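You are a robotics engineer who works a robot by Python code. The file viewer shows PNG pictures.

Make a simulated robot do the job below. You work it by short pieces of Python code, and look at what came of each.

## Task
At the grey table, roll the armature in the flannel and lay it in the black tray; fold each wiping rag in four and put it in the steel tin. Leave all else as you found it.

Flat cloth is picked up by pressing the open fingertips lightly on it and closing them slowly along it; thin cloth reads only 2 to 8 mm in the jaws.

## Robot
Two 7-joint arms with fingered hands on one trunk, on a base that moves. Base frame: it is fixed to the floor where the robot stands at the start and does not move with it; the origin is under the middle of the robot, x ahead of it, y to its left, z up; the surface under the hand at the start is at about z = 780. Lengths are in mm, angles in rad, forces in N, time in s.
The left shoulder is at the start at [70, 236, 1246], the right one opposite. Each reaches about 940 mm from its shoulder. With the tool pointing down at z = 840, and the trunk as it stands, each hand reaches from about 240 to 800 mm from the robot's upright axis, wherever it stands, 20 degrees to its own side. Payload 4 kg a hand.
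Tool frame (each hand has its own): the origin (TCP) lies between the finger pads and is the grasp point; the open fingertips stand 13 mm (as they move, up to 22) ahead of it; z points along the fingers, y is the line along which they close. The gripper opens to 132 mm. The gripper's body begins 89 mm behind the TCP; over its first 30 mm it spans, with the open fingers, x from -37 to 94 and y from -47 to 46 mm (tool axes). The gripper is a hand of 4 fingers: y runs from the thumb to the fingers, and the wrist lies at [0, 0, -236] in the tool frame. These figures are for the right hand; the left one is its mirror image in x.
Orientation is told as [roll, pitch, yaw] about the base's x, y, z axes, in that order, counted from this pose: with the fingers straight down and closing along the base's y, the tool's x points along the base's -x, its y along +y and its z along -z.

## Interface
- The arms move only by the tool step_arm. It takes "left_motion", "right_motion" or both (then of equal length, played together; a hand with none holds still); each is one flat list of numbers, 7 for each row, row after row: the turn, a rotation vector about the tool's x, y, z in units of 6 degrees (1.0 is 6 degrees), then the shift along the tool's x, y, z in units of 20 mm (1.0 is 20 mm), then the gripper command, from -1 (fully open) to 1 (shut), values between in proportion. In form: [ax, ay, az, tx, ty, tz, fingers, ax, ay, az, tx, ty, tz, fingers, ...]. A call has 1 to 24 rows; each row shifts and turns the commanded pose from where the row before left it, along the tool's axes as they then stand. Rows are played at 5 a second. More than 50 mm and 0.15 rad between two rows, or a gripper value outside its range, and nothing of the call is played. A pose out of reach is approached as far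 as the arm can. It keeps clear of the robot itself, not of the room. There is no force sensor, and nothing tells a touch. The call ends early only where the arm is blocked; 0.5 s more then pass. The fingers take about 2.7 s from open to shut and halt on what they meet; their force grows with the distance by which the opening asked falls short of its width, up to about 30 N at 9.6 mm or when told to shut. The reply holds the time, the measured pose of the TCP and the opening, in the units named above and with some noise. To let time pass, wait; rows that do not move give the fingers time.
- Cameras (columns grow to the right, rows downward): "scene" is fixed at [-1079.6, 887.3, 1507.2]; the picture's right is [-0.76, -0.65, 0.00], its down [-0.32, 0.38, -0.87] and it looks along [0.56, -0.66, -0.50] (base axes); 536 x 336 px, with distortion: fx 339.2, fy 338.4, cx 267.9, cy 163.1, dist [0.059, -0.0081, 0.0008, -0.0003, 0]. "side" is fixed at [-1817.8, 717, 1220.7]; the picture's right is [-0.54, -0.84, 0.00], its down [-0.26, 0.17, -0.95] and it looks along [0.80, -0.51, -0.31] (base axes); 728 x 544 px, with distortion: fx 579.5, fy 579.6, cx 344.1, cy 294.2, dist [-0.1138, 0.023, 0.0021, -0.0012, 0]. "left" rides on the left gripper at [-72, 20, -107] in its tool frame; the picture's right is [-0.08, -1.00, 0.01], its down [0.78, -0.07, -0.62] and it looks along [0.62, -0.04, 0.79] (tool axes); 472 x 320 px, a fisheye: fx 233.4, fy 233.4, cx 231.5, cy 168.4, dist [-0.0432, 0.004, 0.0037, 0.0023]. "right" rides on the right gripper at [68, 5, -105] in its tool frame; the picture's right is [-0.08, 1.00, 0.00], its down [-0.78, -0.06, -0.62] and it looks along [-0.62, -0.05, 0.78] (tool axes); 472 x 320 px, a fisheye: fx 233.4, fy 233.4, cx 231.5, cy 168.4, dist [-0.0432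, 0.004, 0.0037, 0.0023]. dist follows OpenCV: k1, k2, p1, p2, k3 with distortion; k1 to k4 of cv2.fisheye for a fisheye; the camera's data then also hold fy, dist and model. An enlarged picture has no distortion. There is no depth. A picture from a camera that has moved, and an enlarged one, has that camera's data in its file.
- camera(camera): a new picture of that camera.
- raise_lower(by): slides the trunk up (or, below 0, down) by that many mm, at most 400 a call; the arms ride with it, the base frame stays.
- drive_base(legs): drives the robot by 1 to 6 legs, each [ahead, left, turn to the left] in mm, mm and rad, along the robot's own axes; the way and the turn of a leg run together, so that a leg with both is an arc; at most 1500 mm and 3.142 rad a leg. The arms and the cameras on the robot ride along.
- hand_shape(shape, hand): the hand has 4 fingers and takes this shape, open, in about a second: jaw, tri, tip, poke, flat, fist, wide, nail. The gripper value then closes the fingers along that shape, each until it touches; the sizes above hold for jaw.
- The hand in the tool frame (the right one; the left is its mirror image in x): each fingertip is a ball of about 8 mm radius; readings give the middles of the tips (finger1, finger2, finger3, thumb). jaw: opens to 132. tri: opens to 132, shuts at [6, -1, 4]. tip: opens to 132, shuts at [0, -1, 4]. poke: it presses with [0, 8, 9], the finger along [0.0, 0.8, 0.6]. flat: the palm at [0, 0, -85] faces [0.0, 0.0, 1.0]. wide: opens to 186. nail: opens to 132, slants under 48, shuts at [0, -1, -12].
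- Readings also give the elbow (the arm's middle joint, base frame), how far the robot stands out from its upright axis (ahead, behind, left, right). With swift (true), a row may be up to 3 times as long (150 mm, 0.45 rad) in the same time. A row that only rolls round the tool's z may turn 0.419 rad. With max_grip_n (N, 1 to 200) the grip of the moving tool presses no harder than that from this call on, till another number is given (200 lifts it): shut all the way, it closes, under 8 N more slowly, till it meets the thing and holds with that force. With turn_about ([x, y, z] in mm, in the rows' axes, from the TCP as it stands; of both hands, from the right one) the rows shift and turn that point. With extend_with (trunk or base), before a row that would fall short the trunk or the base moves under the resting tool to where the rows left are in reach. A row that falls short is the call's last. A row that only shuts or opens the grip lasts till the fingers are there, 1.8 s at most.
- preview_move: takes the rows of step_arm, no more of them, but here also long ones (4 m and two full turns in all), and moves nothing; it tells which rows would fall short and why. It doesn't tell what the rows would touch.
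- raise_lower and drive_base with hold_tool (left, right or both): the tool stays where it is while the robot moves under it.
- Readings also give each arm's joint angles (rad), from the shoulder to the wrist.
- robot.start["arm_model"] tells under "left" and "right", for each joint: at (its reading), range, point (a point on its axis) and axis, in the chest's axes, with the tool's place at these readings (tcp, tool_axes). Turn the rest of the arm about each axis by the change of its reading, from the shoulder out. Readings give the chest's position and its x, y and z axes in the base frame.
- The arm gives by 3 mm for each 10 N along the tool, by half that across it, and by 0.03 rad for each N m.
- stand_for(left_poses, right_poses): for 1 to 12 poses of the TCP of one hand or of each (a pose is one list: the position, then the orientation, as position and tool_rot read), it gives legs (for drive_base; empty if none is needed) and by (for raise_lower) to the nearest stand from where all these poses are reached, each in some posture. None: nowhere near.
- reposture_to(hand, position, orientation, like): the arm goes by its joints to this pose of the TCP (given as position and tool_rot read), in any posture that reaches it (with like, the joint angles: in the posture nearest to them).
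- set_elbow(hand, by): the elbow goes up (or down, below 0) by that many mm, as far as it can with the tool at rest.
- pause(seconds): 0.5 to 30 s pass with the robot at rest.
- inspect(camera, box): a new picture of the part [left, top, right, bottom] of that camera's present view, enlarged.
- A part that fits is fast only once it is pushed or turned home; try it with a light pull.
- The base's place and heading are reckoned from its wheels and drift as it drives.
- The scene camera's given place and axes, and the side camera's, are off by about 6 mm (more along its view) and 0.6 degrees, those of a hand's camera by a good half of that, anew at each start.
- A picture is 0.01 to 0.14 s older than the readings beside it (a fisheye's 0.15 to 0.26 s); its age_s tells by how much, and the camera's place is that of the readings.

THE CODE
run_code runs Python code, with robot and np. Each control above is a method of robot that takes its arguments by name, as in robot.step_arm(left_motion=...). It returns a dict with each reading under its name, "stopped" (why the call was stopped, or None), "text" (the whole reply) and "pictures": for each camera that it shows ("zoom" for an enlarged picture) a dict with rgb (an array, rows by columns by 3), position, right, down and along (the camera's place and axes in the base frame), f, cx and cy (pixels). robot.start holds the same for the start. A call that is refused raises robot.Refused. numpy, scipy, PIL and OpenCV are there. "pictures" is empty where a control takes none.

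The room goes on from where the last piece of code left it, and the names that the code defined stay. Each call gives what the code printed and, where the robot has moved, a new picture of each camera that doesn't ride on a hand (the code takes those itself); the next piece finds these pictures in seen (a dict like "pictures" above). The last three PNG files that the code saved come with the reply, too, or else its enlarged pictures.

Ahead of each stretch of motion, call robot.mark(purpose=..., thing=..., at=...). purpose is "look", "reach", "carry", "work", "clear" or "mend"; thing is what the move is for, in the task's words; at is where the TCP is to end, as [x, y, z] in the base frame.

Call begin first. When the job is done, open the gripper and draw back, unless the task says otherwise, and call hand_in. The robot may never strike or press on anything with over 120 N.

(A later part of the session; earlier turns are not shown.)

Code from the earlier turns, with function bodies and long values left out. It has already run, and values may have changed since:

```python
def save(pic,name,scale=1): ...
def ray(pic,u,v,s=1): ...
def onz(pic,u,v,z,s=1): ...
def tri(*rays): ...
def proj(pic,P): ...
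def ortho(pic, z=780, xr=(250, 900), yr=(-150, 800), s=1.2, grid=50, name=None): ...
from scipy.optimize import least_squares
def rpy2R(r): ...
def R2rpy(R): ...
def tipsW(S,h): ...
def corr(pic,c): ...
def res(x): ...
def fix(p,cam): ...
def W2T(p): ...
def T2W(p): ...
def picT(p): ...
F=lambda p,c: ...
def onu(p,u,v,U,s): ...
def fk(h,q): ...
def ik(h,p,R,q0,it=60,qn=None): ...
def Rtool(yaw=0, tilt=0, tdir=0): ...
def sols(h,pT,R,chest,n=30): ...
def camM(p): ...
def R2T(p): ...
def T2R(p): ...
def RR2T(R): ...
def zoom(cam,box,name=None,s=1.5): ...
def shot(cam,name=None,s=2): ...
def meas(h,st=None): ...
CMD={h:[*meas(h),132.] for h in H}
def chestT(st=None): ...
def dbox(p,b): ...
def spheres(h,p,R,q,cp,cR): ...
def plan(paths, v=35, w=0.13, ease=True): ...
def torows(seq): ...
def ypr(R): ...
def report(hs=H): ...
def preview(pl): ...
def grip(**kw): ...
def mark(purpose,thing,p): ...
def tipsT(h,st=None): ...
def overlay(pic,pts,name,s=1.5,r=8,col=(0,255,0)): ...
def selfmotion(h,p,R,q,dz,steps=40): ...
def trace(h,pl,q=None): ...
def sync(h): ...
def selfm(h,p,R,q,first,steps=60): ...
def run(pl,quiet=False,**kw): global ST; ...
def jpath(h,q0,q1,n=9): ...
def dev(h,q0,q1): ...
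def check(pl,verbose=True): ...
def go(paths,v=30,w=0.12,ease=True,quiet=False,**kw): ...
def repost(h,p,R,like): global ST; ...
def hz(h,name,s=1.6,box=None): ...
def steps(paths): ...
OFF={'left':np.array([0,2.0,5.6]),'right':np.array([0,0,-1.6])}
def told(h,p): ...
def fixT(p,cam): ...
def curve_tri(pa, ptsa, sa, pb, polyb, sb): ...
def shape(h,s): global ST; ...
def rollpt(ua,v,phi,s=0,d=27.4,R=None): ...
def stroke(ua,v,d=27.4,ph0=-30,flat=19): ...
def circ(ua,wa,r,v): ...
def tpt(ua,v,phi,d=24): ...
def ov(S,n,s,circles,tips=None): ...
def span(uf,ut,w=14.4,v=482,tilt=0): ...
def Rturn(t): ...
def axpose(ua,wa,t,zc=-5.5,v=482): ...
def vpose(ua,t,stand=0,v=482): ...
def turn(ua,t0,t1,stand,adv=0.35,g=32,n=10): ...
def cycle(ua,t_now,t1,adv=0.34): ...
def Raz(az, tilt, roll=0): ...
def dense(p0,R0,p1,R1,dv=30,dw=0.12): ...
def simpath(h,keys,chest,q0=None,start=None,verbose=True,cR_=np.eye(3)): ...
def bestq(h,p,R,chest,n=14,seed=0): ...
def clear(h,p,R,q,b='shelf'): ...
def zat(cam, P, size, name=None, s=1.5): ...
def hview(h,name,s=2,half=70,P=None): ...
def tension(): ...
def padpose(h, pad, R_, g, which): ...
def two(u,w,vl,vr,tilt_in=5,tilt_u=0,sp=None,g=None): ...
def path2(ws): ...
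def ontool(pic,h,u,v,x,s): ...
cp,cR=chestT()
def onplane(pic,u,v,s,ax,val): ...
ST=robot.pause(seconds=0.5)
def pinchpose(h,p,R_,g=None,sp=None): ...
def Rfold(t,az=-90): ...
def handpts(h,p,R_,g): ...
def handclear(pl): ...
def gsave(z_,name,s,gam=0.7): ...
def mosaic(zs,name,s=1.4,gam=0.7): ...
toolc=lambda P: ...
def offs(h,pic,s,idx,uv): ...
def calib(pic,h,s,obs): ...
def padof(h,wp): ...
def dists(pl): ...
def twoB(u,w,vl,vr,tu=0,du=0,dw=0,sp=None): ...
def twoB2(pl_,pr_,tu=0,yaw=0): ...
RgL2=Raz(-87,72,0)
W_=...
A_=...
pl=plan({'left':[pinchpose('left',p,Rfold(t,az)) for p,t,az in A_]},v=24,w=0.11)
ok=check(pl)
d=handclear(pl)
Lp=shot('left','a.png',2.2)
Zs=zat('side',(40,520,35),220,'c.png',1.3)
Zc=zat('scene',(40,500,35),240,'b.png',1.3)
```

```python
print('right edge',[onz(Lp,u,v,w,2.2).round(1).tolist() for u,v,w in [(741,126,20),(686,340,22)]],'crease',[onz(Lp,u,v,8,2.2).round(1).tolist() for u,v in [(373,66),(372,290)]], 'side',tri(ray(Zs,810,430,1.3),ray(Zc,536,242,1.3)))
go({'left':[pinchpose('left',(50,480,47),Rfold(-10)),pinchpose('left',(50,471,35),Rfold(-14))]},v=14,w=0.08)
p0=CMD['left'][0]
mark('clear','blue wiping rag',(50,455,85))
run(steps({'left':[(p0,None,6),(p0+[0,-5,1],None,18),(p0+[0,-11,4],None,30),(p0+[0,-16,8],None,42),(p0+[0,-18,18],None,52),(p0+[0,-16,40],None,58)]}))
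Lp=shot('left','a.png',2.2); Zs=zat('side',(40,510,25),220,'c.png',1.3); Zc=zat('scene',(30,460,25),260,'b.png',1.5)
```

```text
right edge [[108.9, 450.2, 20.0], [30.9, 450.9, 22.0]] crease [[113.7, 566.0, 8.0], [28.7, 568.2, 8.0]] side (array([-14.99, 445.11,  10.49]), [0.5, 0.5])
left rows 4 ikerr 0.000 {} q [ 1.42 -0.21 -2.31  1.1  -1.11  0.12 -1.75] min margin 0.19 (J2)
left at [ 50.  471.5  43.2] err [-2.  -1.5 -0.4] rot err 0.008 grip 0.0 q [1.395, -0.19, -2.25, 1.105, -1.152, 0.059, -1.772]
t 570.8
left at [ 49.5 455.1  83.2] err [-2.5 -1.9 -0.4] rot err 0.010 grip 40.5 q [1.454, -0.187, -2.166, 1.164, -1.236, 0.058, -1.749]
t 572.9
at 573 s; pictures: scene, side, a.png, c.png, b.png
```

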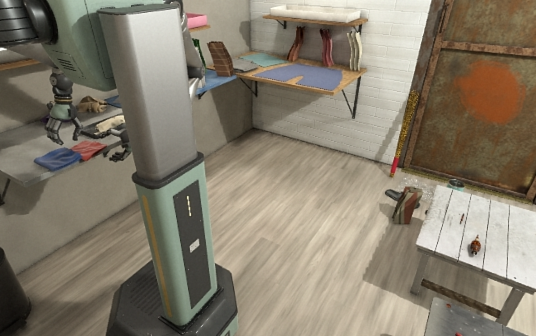

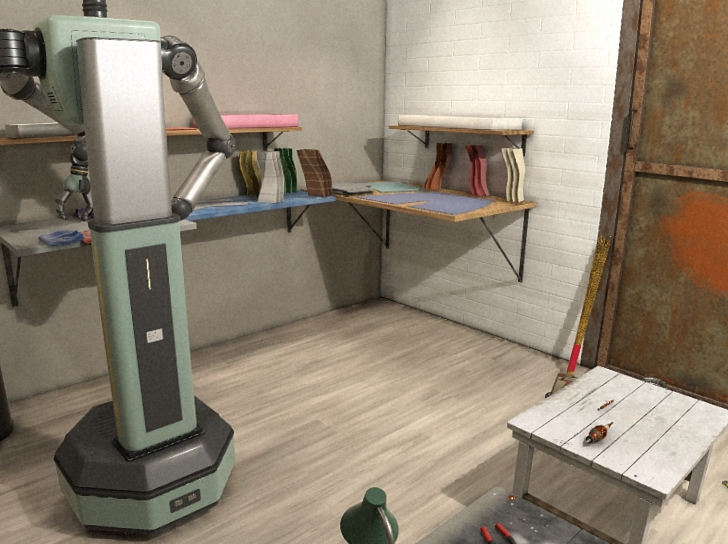

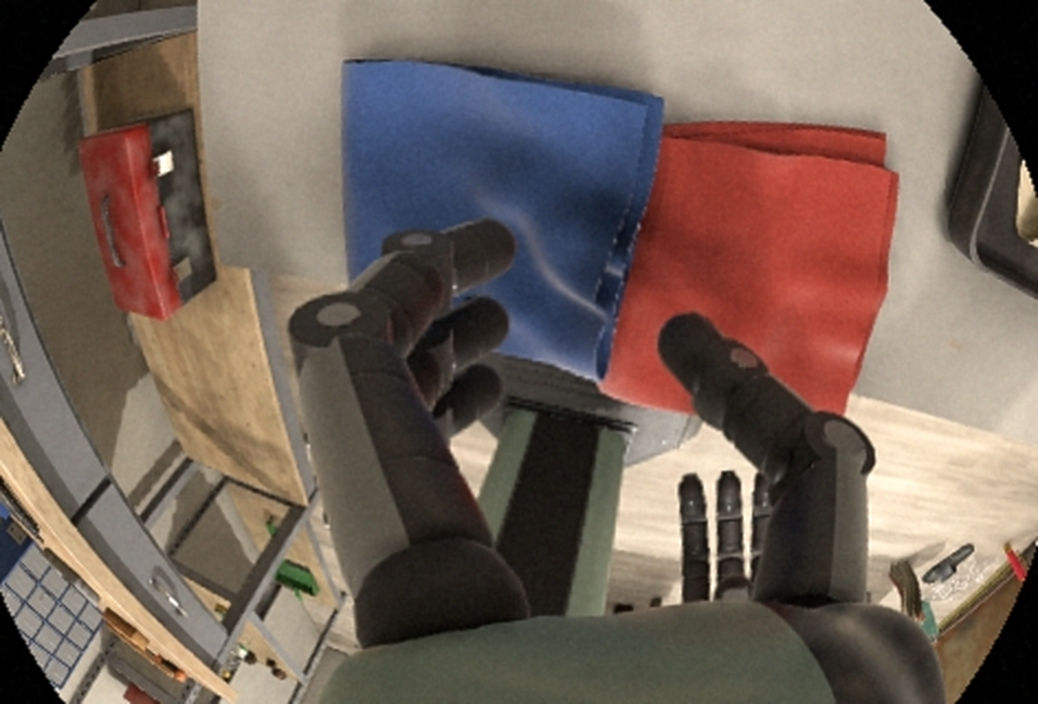

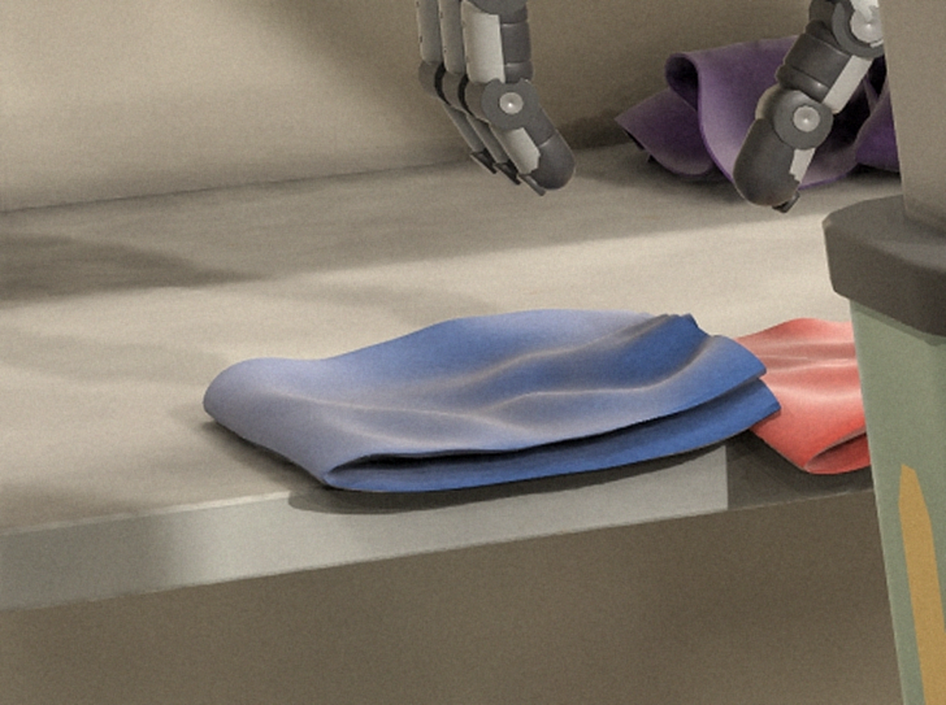

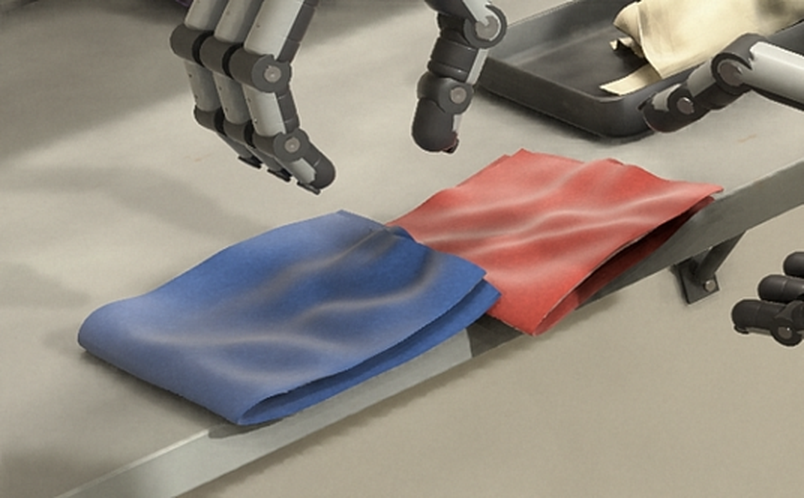

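```python
Rp=shot('right','a.png',2.2)
print('blue top crease'); curve_tri(Zs,[(330,474),(420,456),(520,446),(620,422),(700,400),(765,372)],1.3,Zc,[(240,412),(265,396),(330,380),(380,355),(430,322),(465,295),(486,270)],1.5)
print('ends top',tri(ray(Zs,766,372,1.3),ray(Zc,486,270,1.5)),'bottom',tri(ray(Zs,781,410,1.3),ray(Zc,500,294,1.5)),'left',tri(ray(Zs,328,484,1.3),ray(Zc,240,423,1.5)))
print('red left',tri(ray(Zs,807,471,1.3),ray(Zc,534,335,1.5)))
print('left cam',[onz(Lp,u,v,w,2.2).round().tolist() for u,v,w in [(603,379,24),(505,355,14),(603,393,3),(690,413,8),(845,416,10),(862,396,0),(270,272,0)]])
print('table edge side',[onz(Zs,u,v,0,1.3).round().tolist() for u,v in [(100,517),(260,495)]],'scene',[onz(Zc,u,v,0,1.5).round().tolist() for u,v in [(120,468),(200,434),(760,160)]])
print('red right (scene)',onz(Zc,722,188,14,1.5).round())
```

```text
blue top crease
(330, 474) [-11.4 566.4   6.2] [0.3, 0.3]
(420, 456) [-17.2 544.1   8.9] [0.1, 0.1]
(520, 446) [-22.3 518.6   8.9] [0.1, 0.1]
(620, 422) [-20.9 490.5  11.7] [0.1, 0.1]
(700, 400) [-15.3 466.4  13.9] [0.1, 0.1]
(765, 372) [ -7.2 445.   18. ] [0.1, 0.1]
ends top (array([ -6.78, 444.42,  17.95]), [0.1, 0.1]) bottom (array([-12.07, 443.71,   6.94]), [0.4, 0.4]) left (array([-15.66, 568.93,   3.97]), [0.4, 0.4])
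red left (array([-33.73, 445.07,  -7.53]), [0.4, 0.4])
left cam [[3.0, 447.0, 24.0], [-3.0, 489.0, 14.0], [-20.0, 445.0, 3.0], [-17.0, 405.0, 8.0], [2.0, 332.0, 10.0], [8.0, 322.0, 0.0], [9.0, 621.0, 0.0]]
table edge side [[1.0, 624.0, 0.0], [2.0, 583.0, 0.0]] scene [[-1.0, 614.0, 0.0], [-3.0, 581.0, 0.0], [16.0, 286.0, 0.0]]
red right (scene) [-20. 330.  14.]
at 573 s; pictures: a.png
```

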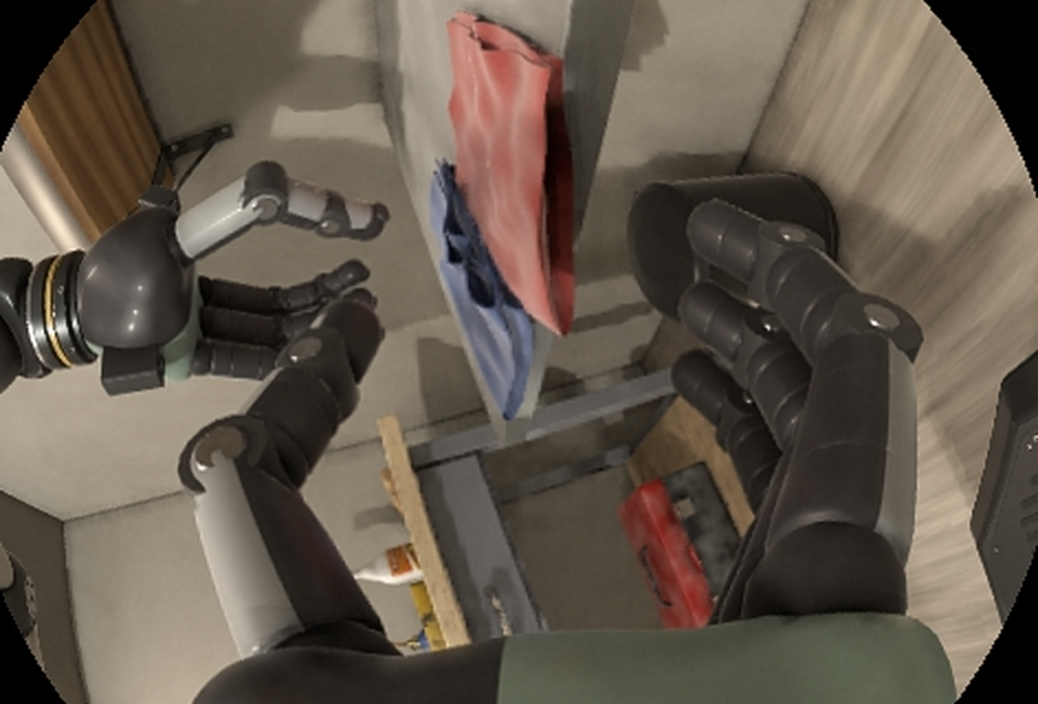

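```python
for az in (12,20):
  for h,sg,v_ in (('left',-1,512),('right',1,385)):
    print(h,az)
    K=[('via',(-10,540,110),Raz(-55,30,0)),('via2',(-65,535,55),Raz(-30,58,0))] if h=='left' else []
    K+=[('pre',(-50,v_,5),Raz(sg*az,66,0)),('g',(-8,v_,12),Raz(sg*az,62,0)),('peel',(70,v_,120),Raz(sg*az,55,0)),('up',(175,v_,320),Raz(sg*az,55,0)),('top',(230,v_,520),Raz(sg*az,62,0)),('over',(430,v_-15,510),Raz(sg*az,62,0)),('down',(420,v_-15,460),Raz(sg*az,55,0)),('end',(350,v_-15,390),Raz(sg*az,38,0))]
    simpath(h,K,cp)
```

```text
left 12
via      e0.000 mg 0.44 J4  [ 1.33  0.8  -2.08  2.07 -0.43 -0.51 -1.62] elbow [-123.  924.  517.]
via2     e0.001 mg 0.36 J3  [ 0.66  0.72 -2.21  1.92  1.07 -0.58 -2.42] elbow [-218.  905.  364.]
pre      e0.000 mg 0.07 J5  [ 0.38  0.39 -2.06  1.47  1.4  -0.61 -2.43] elbow [-263.  803.  282.]
g        e0.000 mg 0.23 J5  [ 0.48  0.44 -2.01  1.55  1.24 -0.72 -2.37] elbow [-234.  817.  299.]
peel     e0.000 mg 0.60 J4  [ 0.72  0.61 -1.83  1.91  0.85 -1.03 -2.31] elbow [-180.  868.  362.]
up       e0.000 mg 0.44 J4  [ 0.48  0.41 -0.66  2.07 -0.51 -1.31 -2.  ] elbow [-202.  816.  316.]
top      e0.000 mg 0.22 J2  [ 0.66 -0.18 -0.12  2.   -0.82 -1.61 -2.38] elbow [-140.  630.  344.]
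over     e0.000 mg 0.46 J2  [ 1.12  0.06 -0.48  1.15 -0.49 -1.03 -2.33] elbow [-49. 703. 470.]
down     e0.000 mg 0.44 J2  [ 1.09  0.04 -0.44  1.11 -0.56 -1.09 -2.32] elbow [-52. 694. 460.]
end      e0.000 mg 0.31 J2 (35, 'palm', 'tin') [ 0.98 -0.1  -0.19  1.16 -0.83 -1.44 -2.26] elbow [-70. 656. 429.]
right 12
pre      e0.000 mg 0.17 J5  [ 0.28  0.49 -1.89  1.53  1.3  -0.49 -2.48] elbow [-293.   88.  282.]
g        e0.000 mg 0.32 J5  [ 0.37  0.53 -1.84  1.6   1.15 -0.61 -2.43] elbow [-266.   76.  297.]
peel     e0.000 mg 0.57 J4  [ 0.6   0.68 -1.67  1.94  0.79 -0.96 -2.37] elbow [-213.   31.  352.]
up       e0.001 mg 0.43 J4  [ 0.47  0.44 -0.59  2.09 -0.68 -1.27 -1.87] elbow [-206.   91.  318.]
top      e0.000 mg 0.09 J2  [ 0.68 -0.31  0.08  1.99 -1.17 -1.65 -2.27] elbow [-140.  327.  357.]
over     e0.000 mg 0.57 J2  [ 1.12  0.17 -0.45  1.19 -0.64 -0.98 -2.22] elbow [-51. 180. 470.]
down     e0.000 mg 0.54 J2  [ 1.09  0.14 -0.42  1.14 -0.72 -1.04 -2.2 ] elbow [-53. 188. 461.]
end      e0.000 mg 0.33 J5 (35, 'palm', 'tin') [ 1.01 -0.01 -0.14  1.15 -1.13 -1.39 -2.05] elbow [-63. 231. 437.]
left 20
via      e0.000 mg 0.44 J4  [ 1.33  0.8  -2.08  2.07 -0.43 -0.51 -1.62] elbow [-123.  924.  517.]
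via2     e0.001 mg 0.36 J3  [ 0.66  0.72 -2.21  1.92  1.07 -0.58 -2.42] elbow [-218.  905.  364.]
pre      e0.000 mg 0.18 J5  [ 0.45  0.47 -2.11  1.53  1.28 -0.53 -2.38] elbow [-248.  829.  298.]
g        e0.000 mg 0.36 J5  [ 0.55  0.51 -2.07  1.59  1.11 -0.63 -2.3 ] elbow [-220.  842.  318.]
peel     e0.000 mg 0.57 J4  [ 0.83  0.69 -1.9   1.94  0.62 -0.92 -2.13] elbow [-169.  893.  394.]
up       e0.000 mg 0.45 J4  [ 1.02  0.71 -1.21  2.06 -0.76 -0.98 -1.29] elbow [-127.  900.  458.]
top      e0.000 mg 0.20 J5  [ 1.35  0.59 -0.97  1.95 -1.26 -0.8  -0.97] elbow [-74. 867. 547.]
over     e0.000 mg 0.71 J2  [ 1.44  0.31 -1.08  1.08 -0.74 -0.54 -1.66] elbow [-36. 774. 567.]
down     e0.000 mg 0.63 J5  [ 1.43  0.28 -1.09  1.03 -0.84 -0.53 -1.63] elbow [-34. 763. 561.]
end      e0.000 mg 0.27 J5 (35, 'palm', 'tin') [ 1.41  0.24 -1.05  1.03 -1.2  -0.58 -1.44] elbow [-32. 750. 555.]
right 20
pre      e0.000 mg 0.28 J5  [ 0.35  0.57 -1.95  1.57  1.19 -0.42 -2.42] elbow [-278.   62.  300.]
g        e0.000 mg 0.44 J5  [ 0.45  0.6  -1.91  1.63  1.03 -0.53 -2.36] elbow [-251.   51.  316.]
peel     e0.000 mg 0.54 J4  [ 0.71  0.77 -1.75  1.97  0.57 -0.85 -2.2 ] elbow [-201.    5.  384.]
up       e0.000 mg 0.43 J4  [ 0.99  0.77 -1.17  2.08 -0.74 -0.94 -1.33] elbow [-142.    3.  457.]
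top      e0.000 mg 0.22 J5  [ 1.34  0.65 -0.95  1.98 -1.24 -0.77 -1.01] elbow [-85.  34. 545.]
over     e0.000 mg 0.69 J5  [ 1.42  0.41 -1.04  1.13 -0.77 -0.49 -1.69] elbow [-46. 111. 561.]
down     e0.000 mg 0.60 J5  [ 1.41  0.38 -1.06  1.08 -0.86 -0.49 -1.66] elbow [-43. 121. 555.]
end      e0.000 mg 0.25 J5 (35, 'palm', 'tin') [ 1.4   0.35 -1.04  1.1  -1.22 -0.54 -1.46] elbow [-41. 131. 551.]
at 573 s; pictures: none, as the robot has not moved
```

```python
print('edge',[onz(Rp,u,v,w,2.2).round(1).tolist() for u,v,w in [(570,5,0),(566,45,0),(633,5,-25),(610,120,-25),(583,235,-25)]])
RcR=Raz(15,63,0); RcL=Raz(-17,63,0)
pL=[((25,500,118),Raz(-70,12,0),66),((-25,530,100),Raz(-48,38,0),72),((-62,530,50),Raz(-27,57,0),72),(padpose('left',(-62,518,-25),RcL,70,1),RcL,70)]
pR=[(None,None,None),(padpose('right',(-78,368,-20),Raz(21,68,0),76,1),Raz(21,68,0),76),(padpose('right',(-52,380,-26),Raz(17,65,0),70,1),Raz(17,65,0),70),(padpose('right',(-21,385,-22),RcR,62,1),RcR,62)]
pl=plan({'left':pL,'right':pR},v=28,w=0.125); ok=check(pl); d=handclear(pl); assert ok and d>10
mark('reach','folded red and blue wiping rags',(-10,385,12)); run(pl)
Lp=shot('left','a.png',2.2); Rp=shot('right','b.png',2.2); print(tipsT('left')-OFF['left'],tipsT('right')-OFF['right'])
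```

```text
edge [[-9.8, 302.5, 0.0], [-10.9, 316.2, 0.0], [-4.7, 303.5, -25.0], [-6.2, 350.9, -25.0], [-6.6, 412.9, -25.0]]
left rows 17 ikerr 0.001 {} q [ 0.47  0.5  -2.07  1.63  1.28 -0.62 -2.43] min margin 0.19 (J5)
right rows 17 ikerr 0.001 {} q [ 0.4   0.53 -1.86  1.59  1.11 -0.57 -2.41] min margin 0.21 (J5)
hand-hand (77, 17, (10, 6)) {('right', 'table'): (np.float64(4.4), 17, 10)}
left at [-46.4 515.3  20.3] err [-2.1 -0.9 -0.4] rot err 0.004 grip 70.8 q [0.401, 0.517, -1.983, 1.637, 1.25, -0.571, -2.484]
right at [ -6.9 386.8  13.1] err [-0.8 -2.5 -0.1] rot err 0.001 grip 61.2 q [0.374, 0.55, -1.826, 1.597, 1.101, -0.545, -2.424]
t 577.4
[[-53.97 539.3  -25.49]
 [-60.48 517.86 -25.67]
 [-67.09 496.04 -25.62]
 [-23.77 505.86  53.42]] [[-13.07 361.18 -22.68]
 [-19.6  383.25 -22.58]
 [-25.72 405.32 -22.36]
 [ 13.89 391.97  48.34]]
at 577 s; pictures: scene, side, a.png, b.png
```

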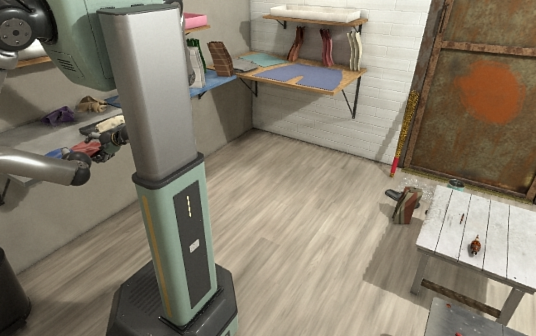

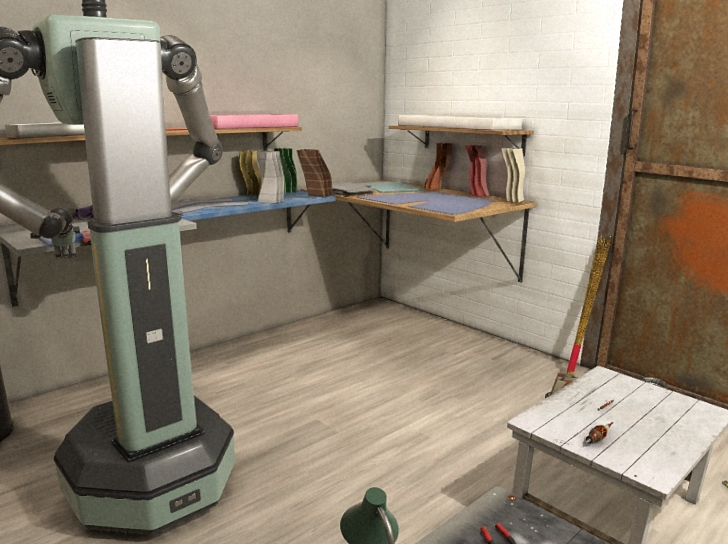

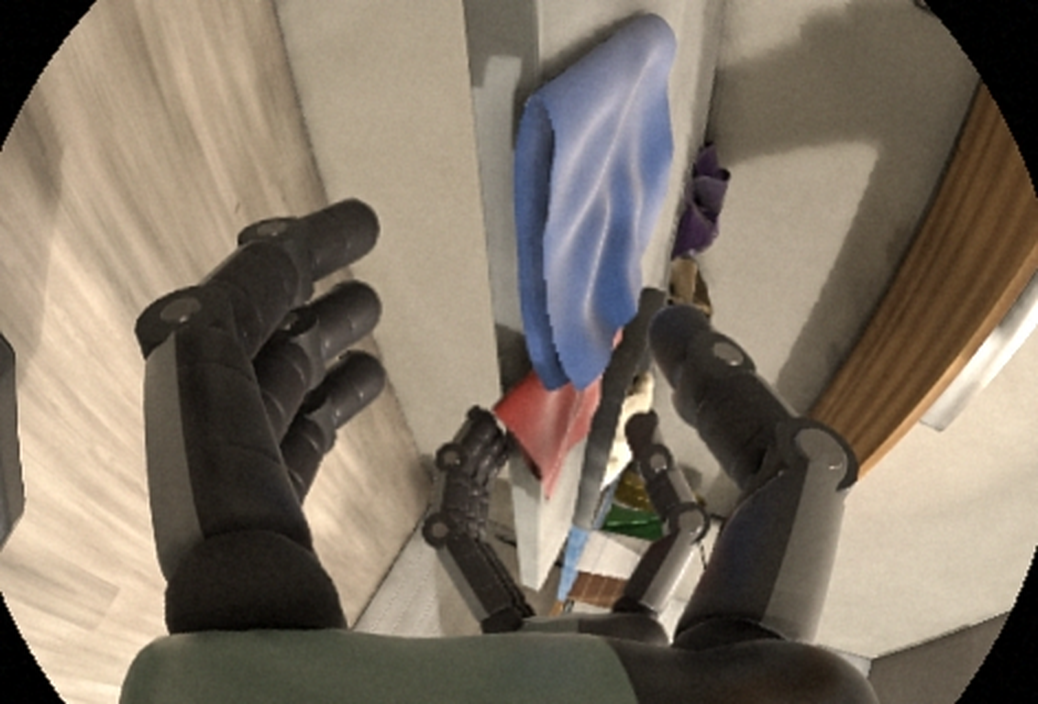

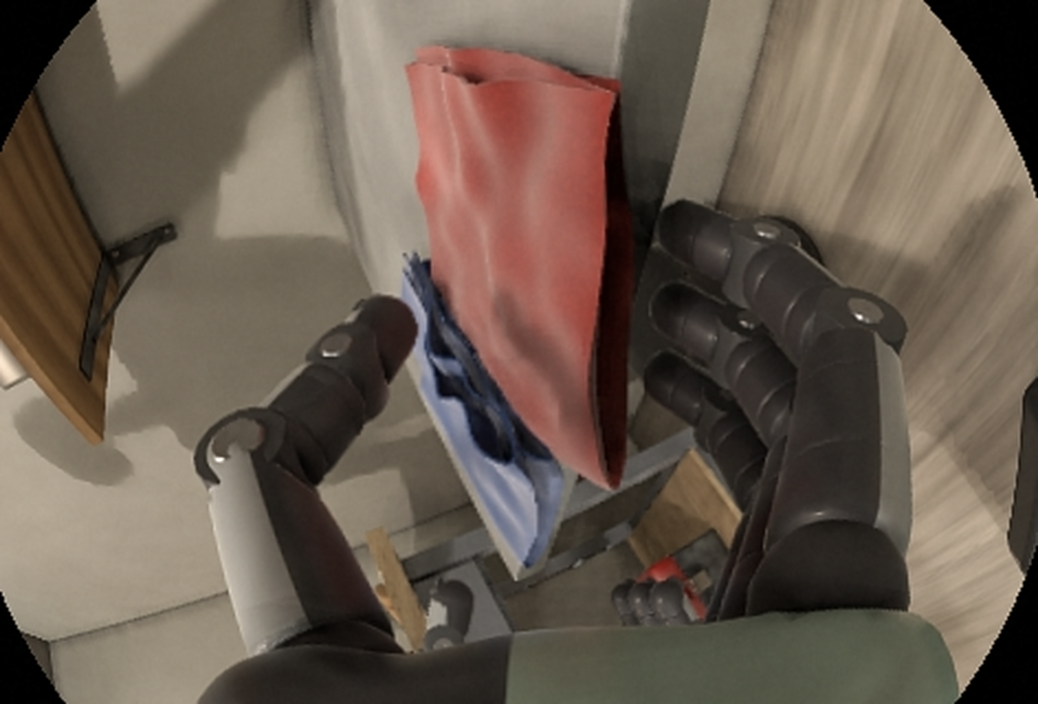

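```python
def edgefit(pic,up,lo,s):
    # front face u=u0, top w=w0, 25 thick
    def r(x): return [onplane2(pic,*p,s,x[0])[2]-x[1] for p in up]+[onplane2(pic,*p,s,x[0])[2]-(x[1]-25) for p in lo]
    return least_squares(r,[0,0]).x.round(1)
def onplane2(pic,u,v,s,val):
    o,d=ray(pic,u,v,s); return o+d*(val-o[0])/d[0]
print('right',edgefit(Rp,[(626,10),(619,70)],[(708,10),(690,105),(670,195)],2.2), [onz(Rp,u,v,0,2.2).round().tolist() for u,v in [(626,10),(619,70)]],[onz(Rp,u,v,-25,2.2).round().tolist() for u,v in [(708,10),(670,195)]])
print('left',edgefit(Lp,[(538,10),(540,85)],[(465,10),(478,170),(495,330)],2.2), [onz(Lp,u,v,0,2.2).round().tolist() for u,v in [(538,10),(540,85)]],[onz(Lp,u,v,-25,2.2).round().tolist() for u,v in [(465,10),(495,330)]])
print('red left tip',tri(ray(Lp,494,412,2.2),ray(Rp,612,489,2.2)),'red right top',tri(ray(Lp,549,497,2.2),ray(Rp,614,97,2.2)))
```

```text
right [  3.6 -10.1] [[-8.0, 309.0, 0.0], [-9.0, 321.0, 0.0]] [[-5.0, 308.0, -25.0], [-6.0, 356.0, -25.0]]
left [ 23.2 -11. ] [[-1.0, 578.0, 0.0], [-1.0, 557.0, 0.0]] [[7.0, 575.0, -25.0], [6.0, 444.0, -25.0]]
red left tip (array([-33.64, 446.93,  -6.71]), [2.2, 2.2]) red right top (array([ -9.03, 326.32,   4.83]), [3.3, 3.3])
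at 577 s; pictures: none, as the robot has not moved
```

```python
print(ST['right_fingertips'])
RcR=Raz(8,62,0)
W_=[((-22.5,391,-19),Raz(11,63,0),56),((-21,395,-8),RcR,48),((-20,395,3),RcR,38),((-15,395,9),RcR,28)]
pl=plan({'right':[(padpose('right',p,R_,g,1),R_,g) for p,R_,g in W_]},v=9,w=0.08); assert check(pl); run(pl)
print(tipsT('right')-OFF['right'])
Rp=hview('right','a.png',1.8,110); Lp=hview('left','b.png',1.8,40,P=(-15,410,15))
```

```text
[[23.2, 39.0, 5.8], [0.2, 39.2, 5.2], [-22.7, 39.1, 4.9], [0.4, -39.7, 3.8]]
right rows 5 ikerr 0.000 {} q [ 0.34  0.47 -1.78  1.61  1.22 -0.66 -2.53] min margin 0.24 (J5)
right at [ -7.8 394.6  29.4] err [-0.8 -2.   0.5] rot err 0.004 grip 32.7 q [0.333, 0.48, -1.775, 1.628, 1.229, -0.651, -2.541]
t 578.9
[[-11.5  371.35   6.41]
 [-14.61 393.84   6.77]
 [-17.62 416.44   7.75]
 [  6.57 396.82  51.35]]
at 579 s; pictures: scene, side, a.png, b.png
```

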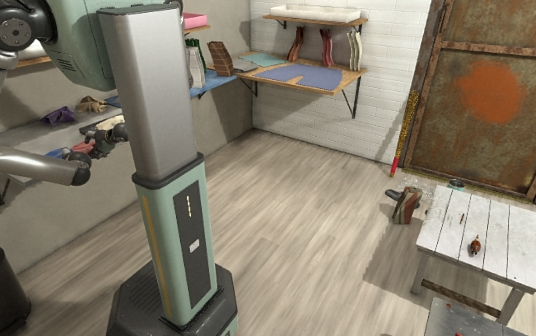

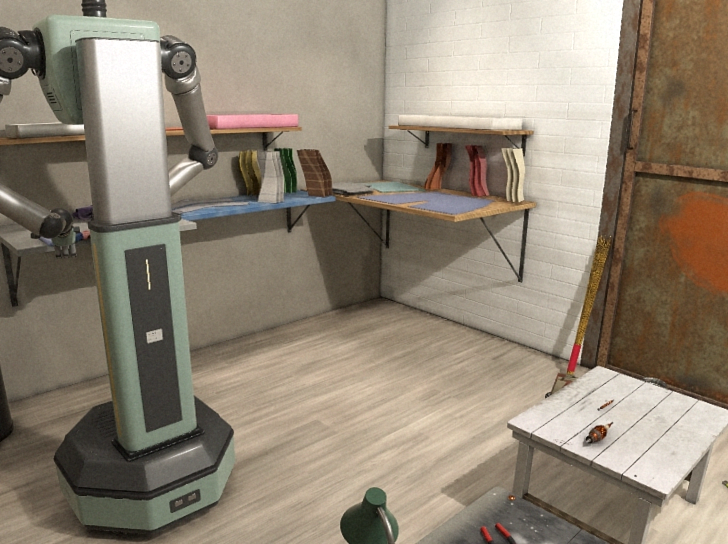

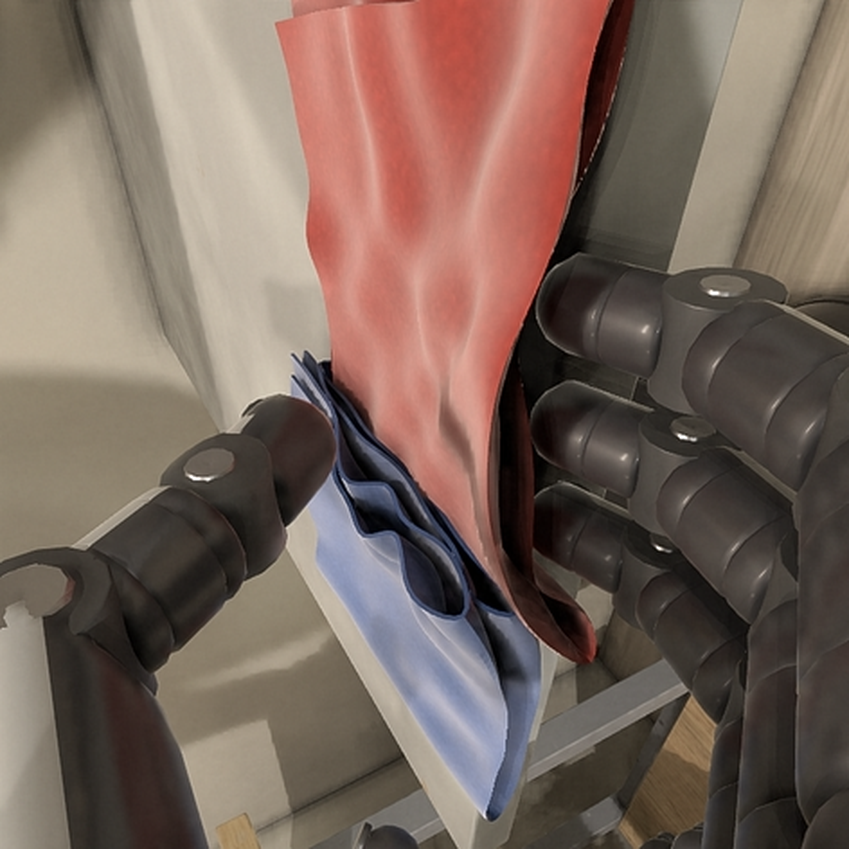

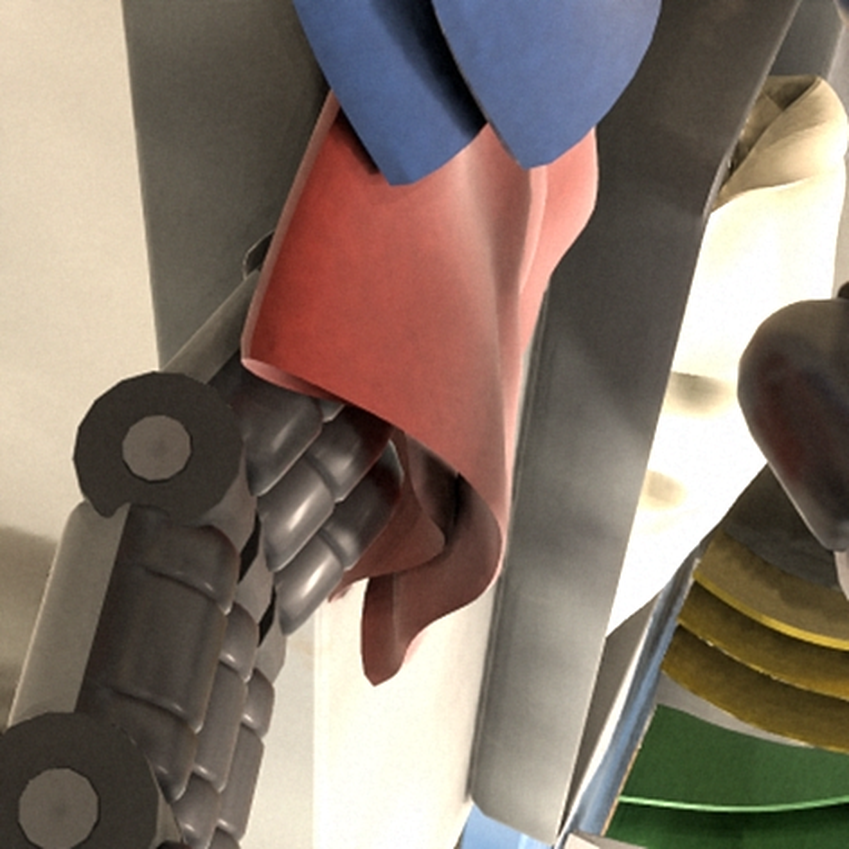

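```python
print('left tip',tri(ray(Lp,243,358,1.8),ray(Rp,596,657,1.8)))
print('bottom'); curve_tri(Lp,[(300,392),(395,432),(420,490),(442,545),(390,572),(338,594)],1.8,Rp,[(597,655),(565,605),(535,565),(532,470),(520,380),(535,290),(570,205),(610,100),(632,5)],1.8)
print('top'); curve_tri(Lp,[(345,402),(420,440),(480,490),(500,550),(470,603),(410,640),(376,684)],1.8,Rp,[(590,662),(520,620),(495,550),(488,450),(510,350),(550,260),(578,150),(590,60),(608,5)],1.8)
print(offs('right',Lp,1.8,2,(300,330)))
```

```text
left tip (array([-34.89, 441.7 ,   5.45]), [3.0, 3.0])
bottom
(300, 392) [-25.7 426.3   9.2] [0.0, 0.0]
(395, 432) [ -6.8 387.3   9.9] [1.0, 1.0]
(420, 490) [-11.  384.9  13.9] [1.7, 1.7]
(442, 545) [-14.5 381.5  17.5] [2.2, 2.2]
(390, 572) [-22.3 391.   17.1] [0.0, 0.0]
(338, 594) [-35.8 413.   17.5] [0.0, 0.0]
top
(345, 402) [-28.4 433.2  14.7] [0.1, 0.1]
(420, 440) [-22.3 419.8  19.2] [0.0, 0.0]
(480, 490) [-21.4 411.7  23.3] [1.6, 1.6]
(500, 550) [-24.3 407.3  26.3] [2.0, 2.0]
(470, 603) [-25.1 397.9  26.1] [0.2, 0.2]
(410, 640) [-37.5 414.3  25. ] [0.0, 0.0]
(376, 684) [-18.2 351.5  14.8] [0.0, 0.0]
[ 1.8  1.8 -3.2]
at 579 s; pictures: none, as the robot has not moved
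```

```python
for vv in (372,394,416):
    print(vv,'left cam: bottom',[onplane(Lp,*p,1.8,1,vv)[[0,2]].tolist() for p in [(395,432),(420,490),(442,545)]],'top',[onplane(Lp,*p,1.8,1,vv)[[0,2]].tolist() for p in [(420,440),(500,550)]])
print('balls in left cam',((proj(Lp,tipsT('right')-OFF['right']+[1.8,1.8,-3.2])+0.5)*1.8).round())
for vv in (372,394,416):
    print(vv,'right cam: bottom',[onplane(Rp,*p,1.8,1,vv)[[0,2]].tolist() for p in [(522,380),(530,460),(533,540)]],'top',[onplane(Rp,*p,1.8,1,vv)[[0,2]].tolist() for p in [(505,370),(488,460),(495,545)]])
Zc=zat('scene',(-10,400,15),110,None); gsave(Zc,'a.png',1.8,0.6)
```

```text
372 left cam: bottom [[1.6, 7.8], [-3.8, 13.1], [-8.7, 17.8]] top [[1.9, 10.7], [-6.6, 23.6]]
394 left cam: bottom [[-9.5, 12.0], [-14.3, 16.8], [-18.8, 21.1]] top [[-9.2, 14.6], [-16.9, 26.3]]
416 left cam: bottom [[-20.6, 16.2], [-24.9, 20.5], [-28.9, 24.3]] top [[-20.3, 18.5], [-27.2, 29.0]]
balls in left cam [[315. 495.]
 [305. 419.]
 [300. 331.]
 [808. 405.]]
372 right cam: bottom [[-24.4, 22.9], [-39.0, 32.2], [-50.3, 40.0]] top [[-21.1, 23.6], [-36.4, 36.8], [-48.9, 44.2]]
394 right cam: bottom [[0.1, 2.3], [-20.0, 15.0], [-35.4, 25.7]] top [[4.5, 3.3], [-16.5, 21.3], [-33.4, 31.4]]
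416 right cam: bottom [[24.5, -18.2], [-1.0, -2.1], [-20.5, 11.4]] top [[30.2, -17.1], [3.5, 5.9], [-18.0, 18.6]]
at 579 s; pictures: a.png
```

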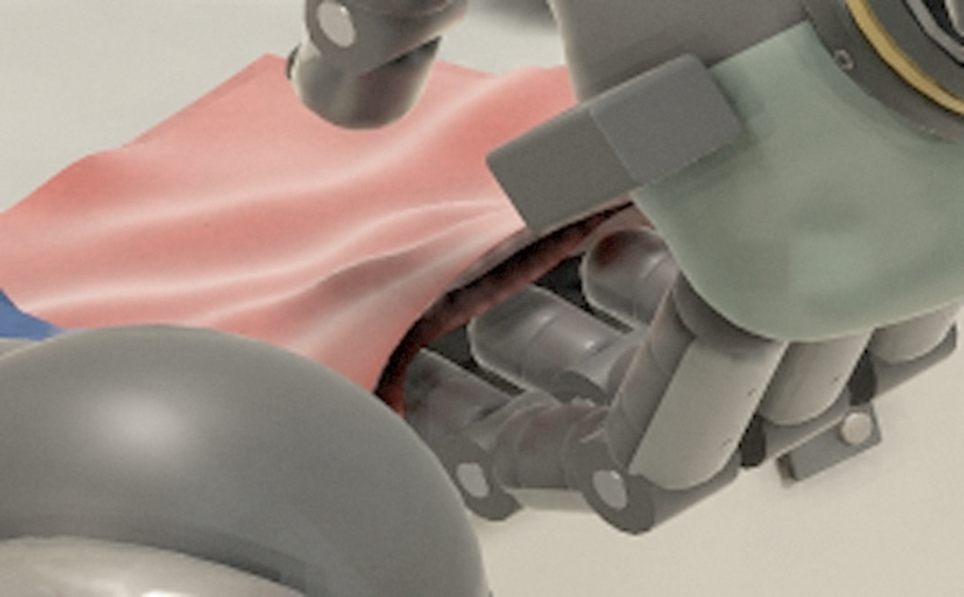

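```python
pl=steps({'right':[(padpose('right',(-13,395,8),RcR,18,1),RcR,18),(padpose('right',(-12,395,8),RcR,8,1),RcR,6),(padpose('right',(-12,395,8),RcR,4,1),RcR,-18),(None,None,-18)]})
run(pl,max_grip_n=8); print(ST['right_fingertips'])
Rp=hview('right','a.png',1.6,100)
mark('work','folded red wiping rag',(-36,395,12))
p0=CMD['right'][0]
go({'right':[(p0+[-12,0,-2],None,None),(p0+[-26,0,-8],None,None)]},v=9)
Rp=hview('right','b.png',1.6,110); Lp=shot('left','c.png',2.2)
```

```text
right at [-10.7 393.7  17.3] err [-1.1 -2.1  0. ] rot err 0.004 grip 2.7 q [0.319, 0.469, -1.775, 1.583, 1.215, -0.632, -2.508]
t 580.2
[[22.4, 7.8, 5.0], [-0.9, 8.1, 6.2], [-23.0, 7.7, 4.4], [0.0, -12.0, 2.9]]
right rows 5 ikerr 0.000 {} q [ 0.28  0.45 -1.8   1.56  1.26 -0.61 -2.53] min margin 0.20 (J5)
right at [-35.6 394.3   8.9] err [-0.1 -1.6 -0.4] rot err 0.003 grip 0.0 q [0.288, 0.456, -1.815, 1.567, 1.276, -0.609, -2.522]
t 582.9
at 583 s; pictures: scene, side, a.png, b.png, c.png
```

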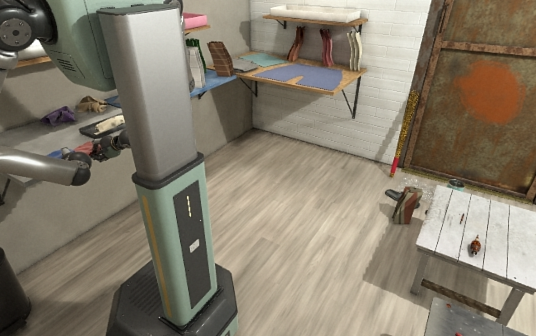

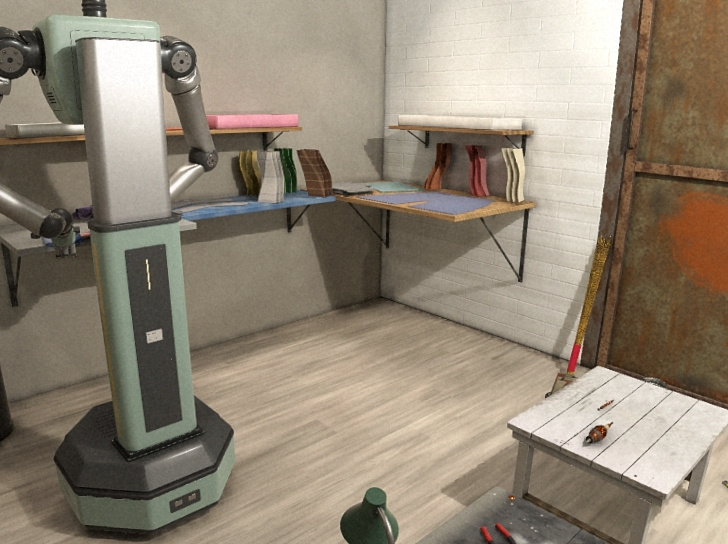

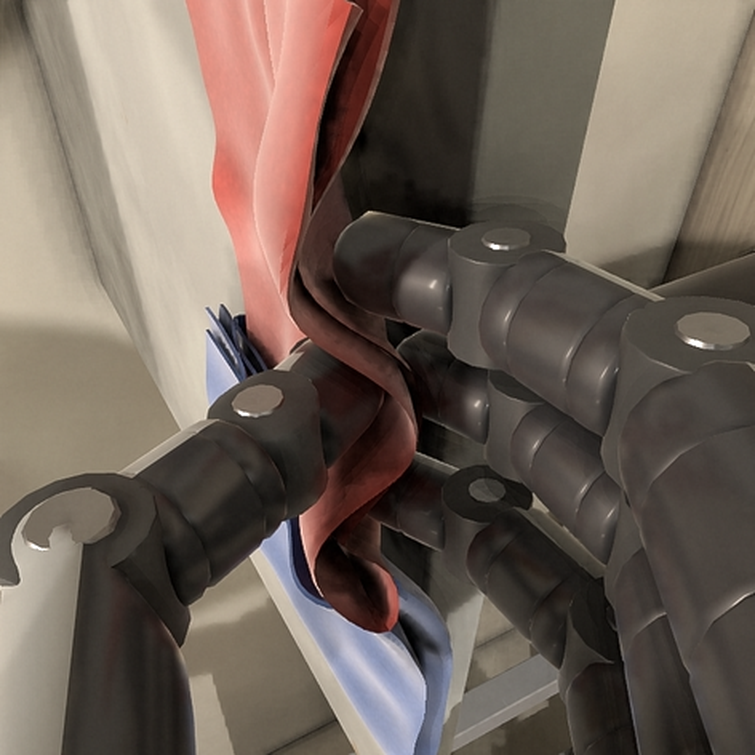

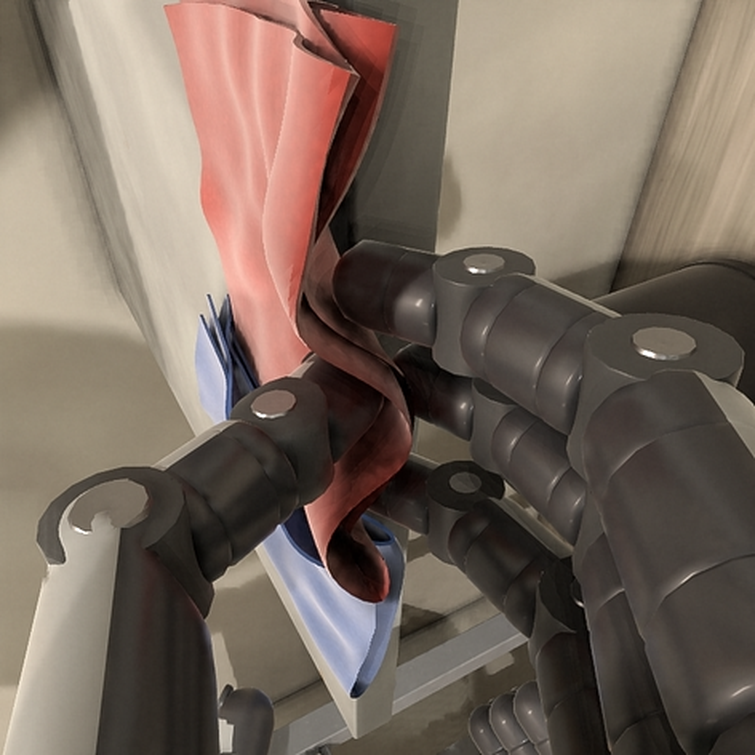

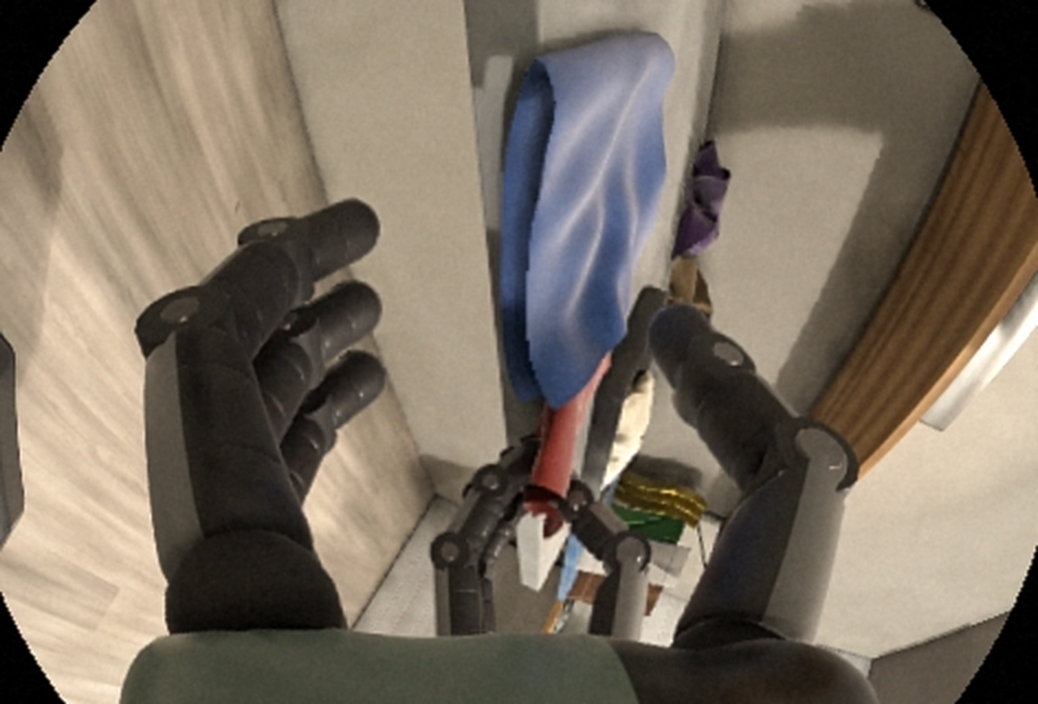

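```python
print(ST['right_fingertips'], Lp['position'])
Zs=zat('side',(-10,520,5),170,None); Zc=zat('scene',(-10,520,5),200,None); mosaic([Zs,Zc],'a.png',1.3,0.7)
Rp=shot('right')
Zr=hview('right',None,1,45,P=(-25,500,5)); gsave(Zr,'b.png',1.6,0.6)
```

```text
[[22.3, -0.3, 3.9], [-0.2, 9.3, 6.6], [-23.0, -2.4, 3.9], [0.1, -9.1, 3.5]] [-114.92  603.49   51.9 ]
offsets [   0  946 1642]
at 583 s; pictures: a.png, b.png
```

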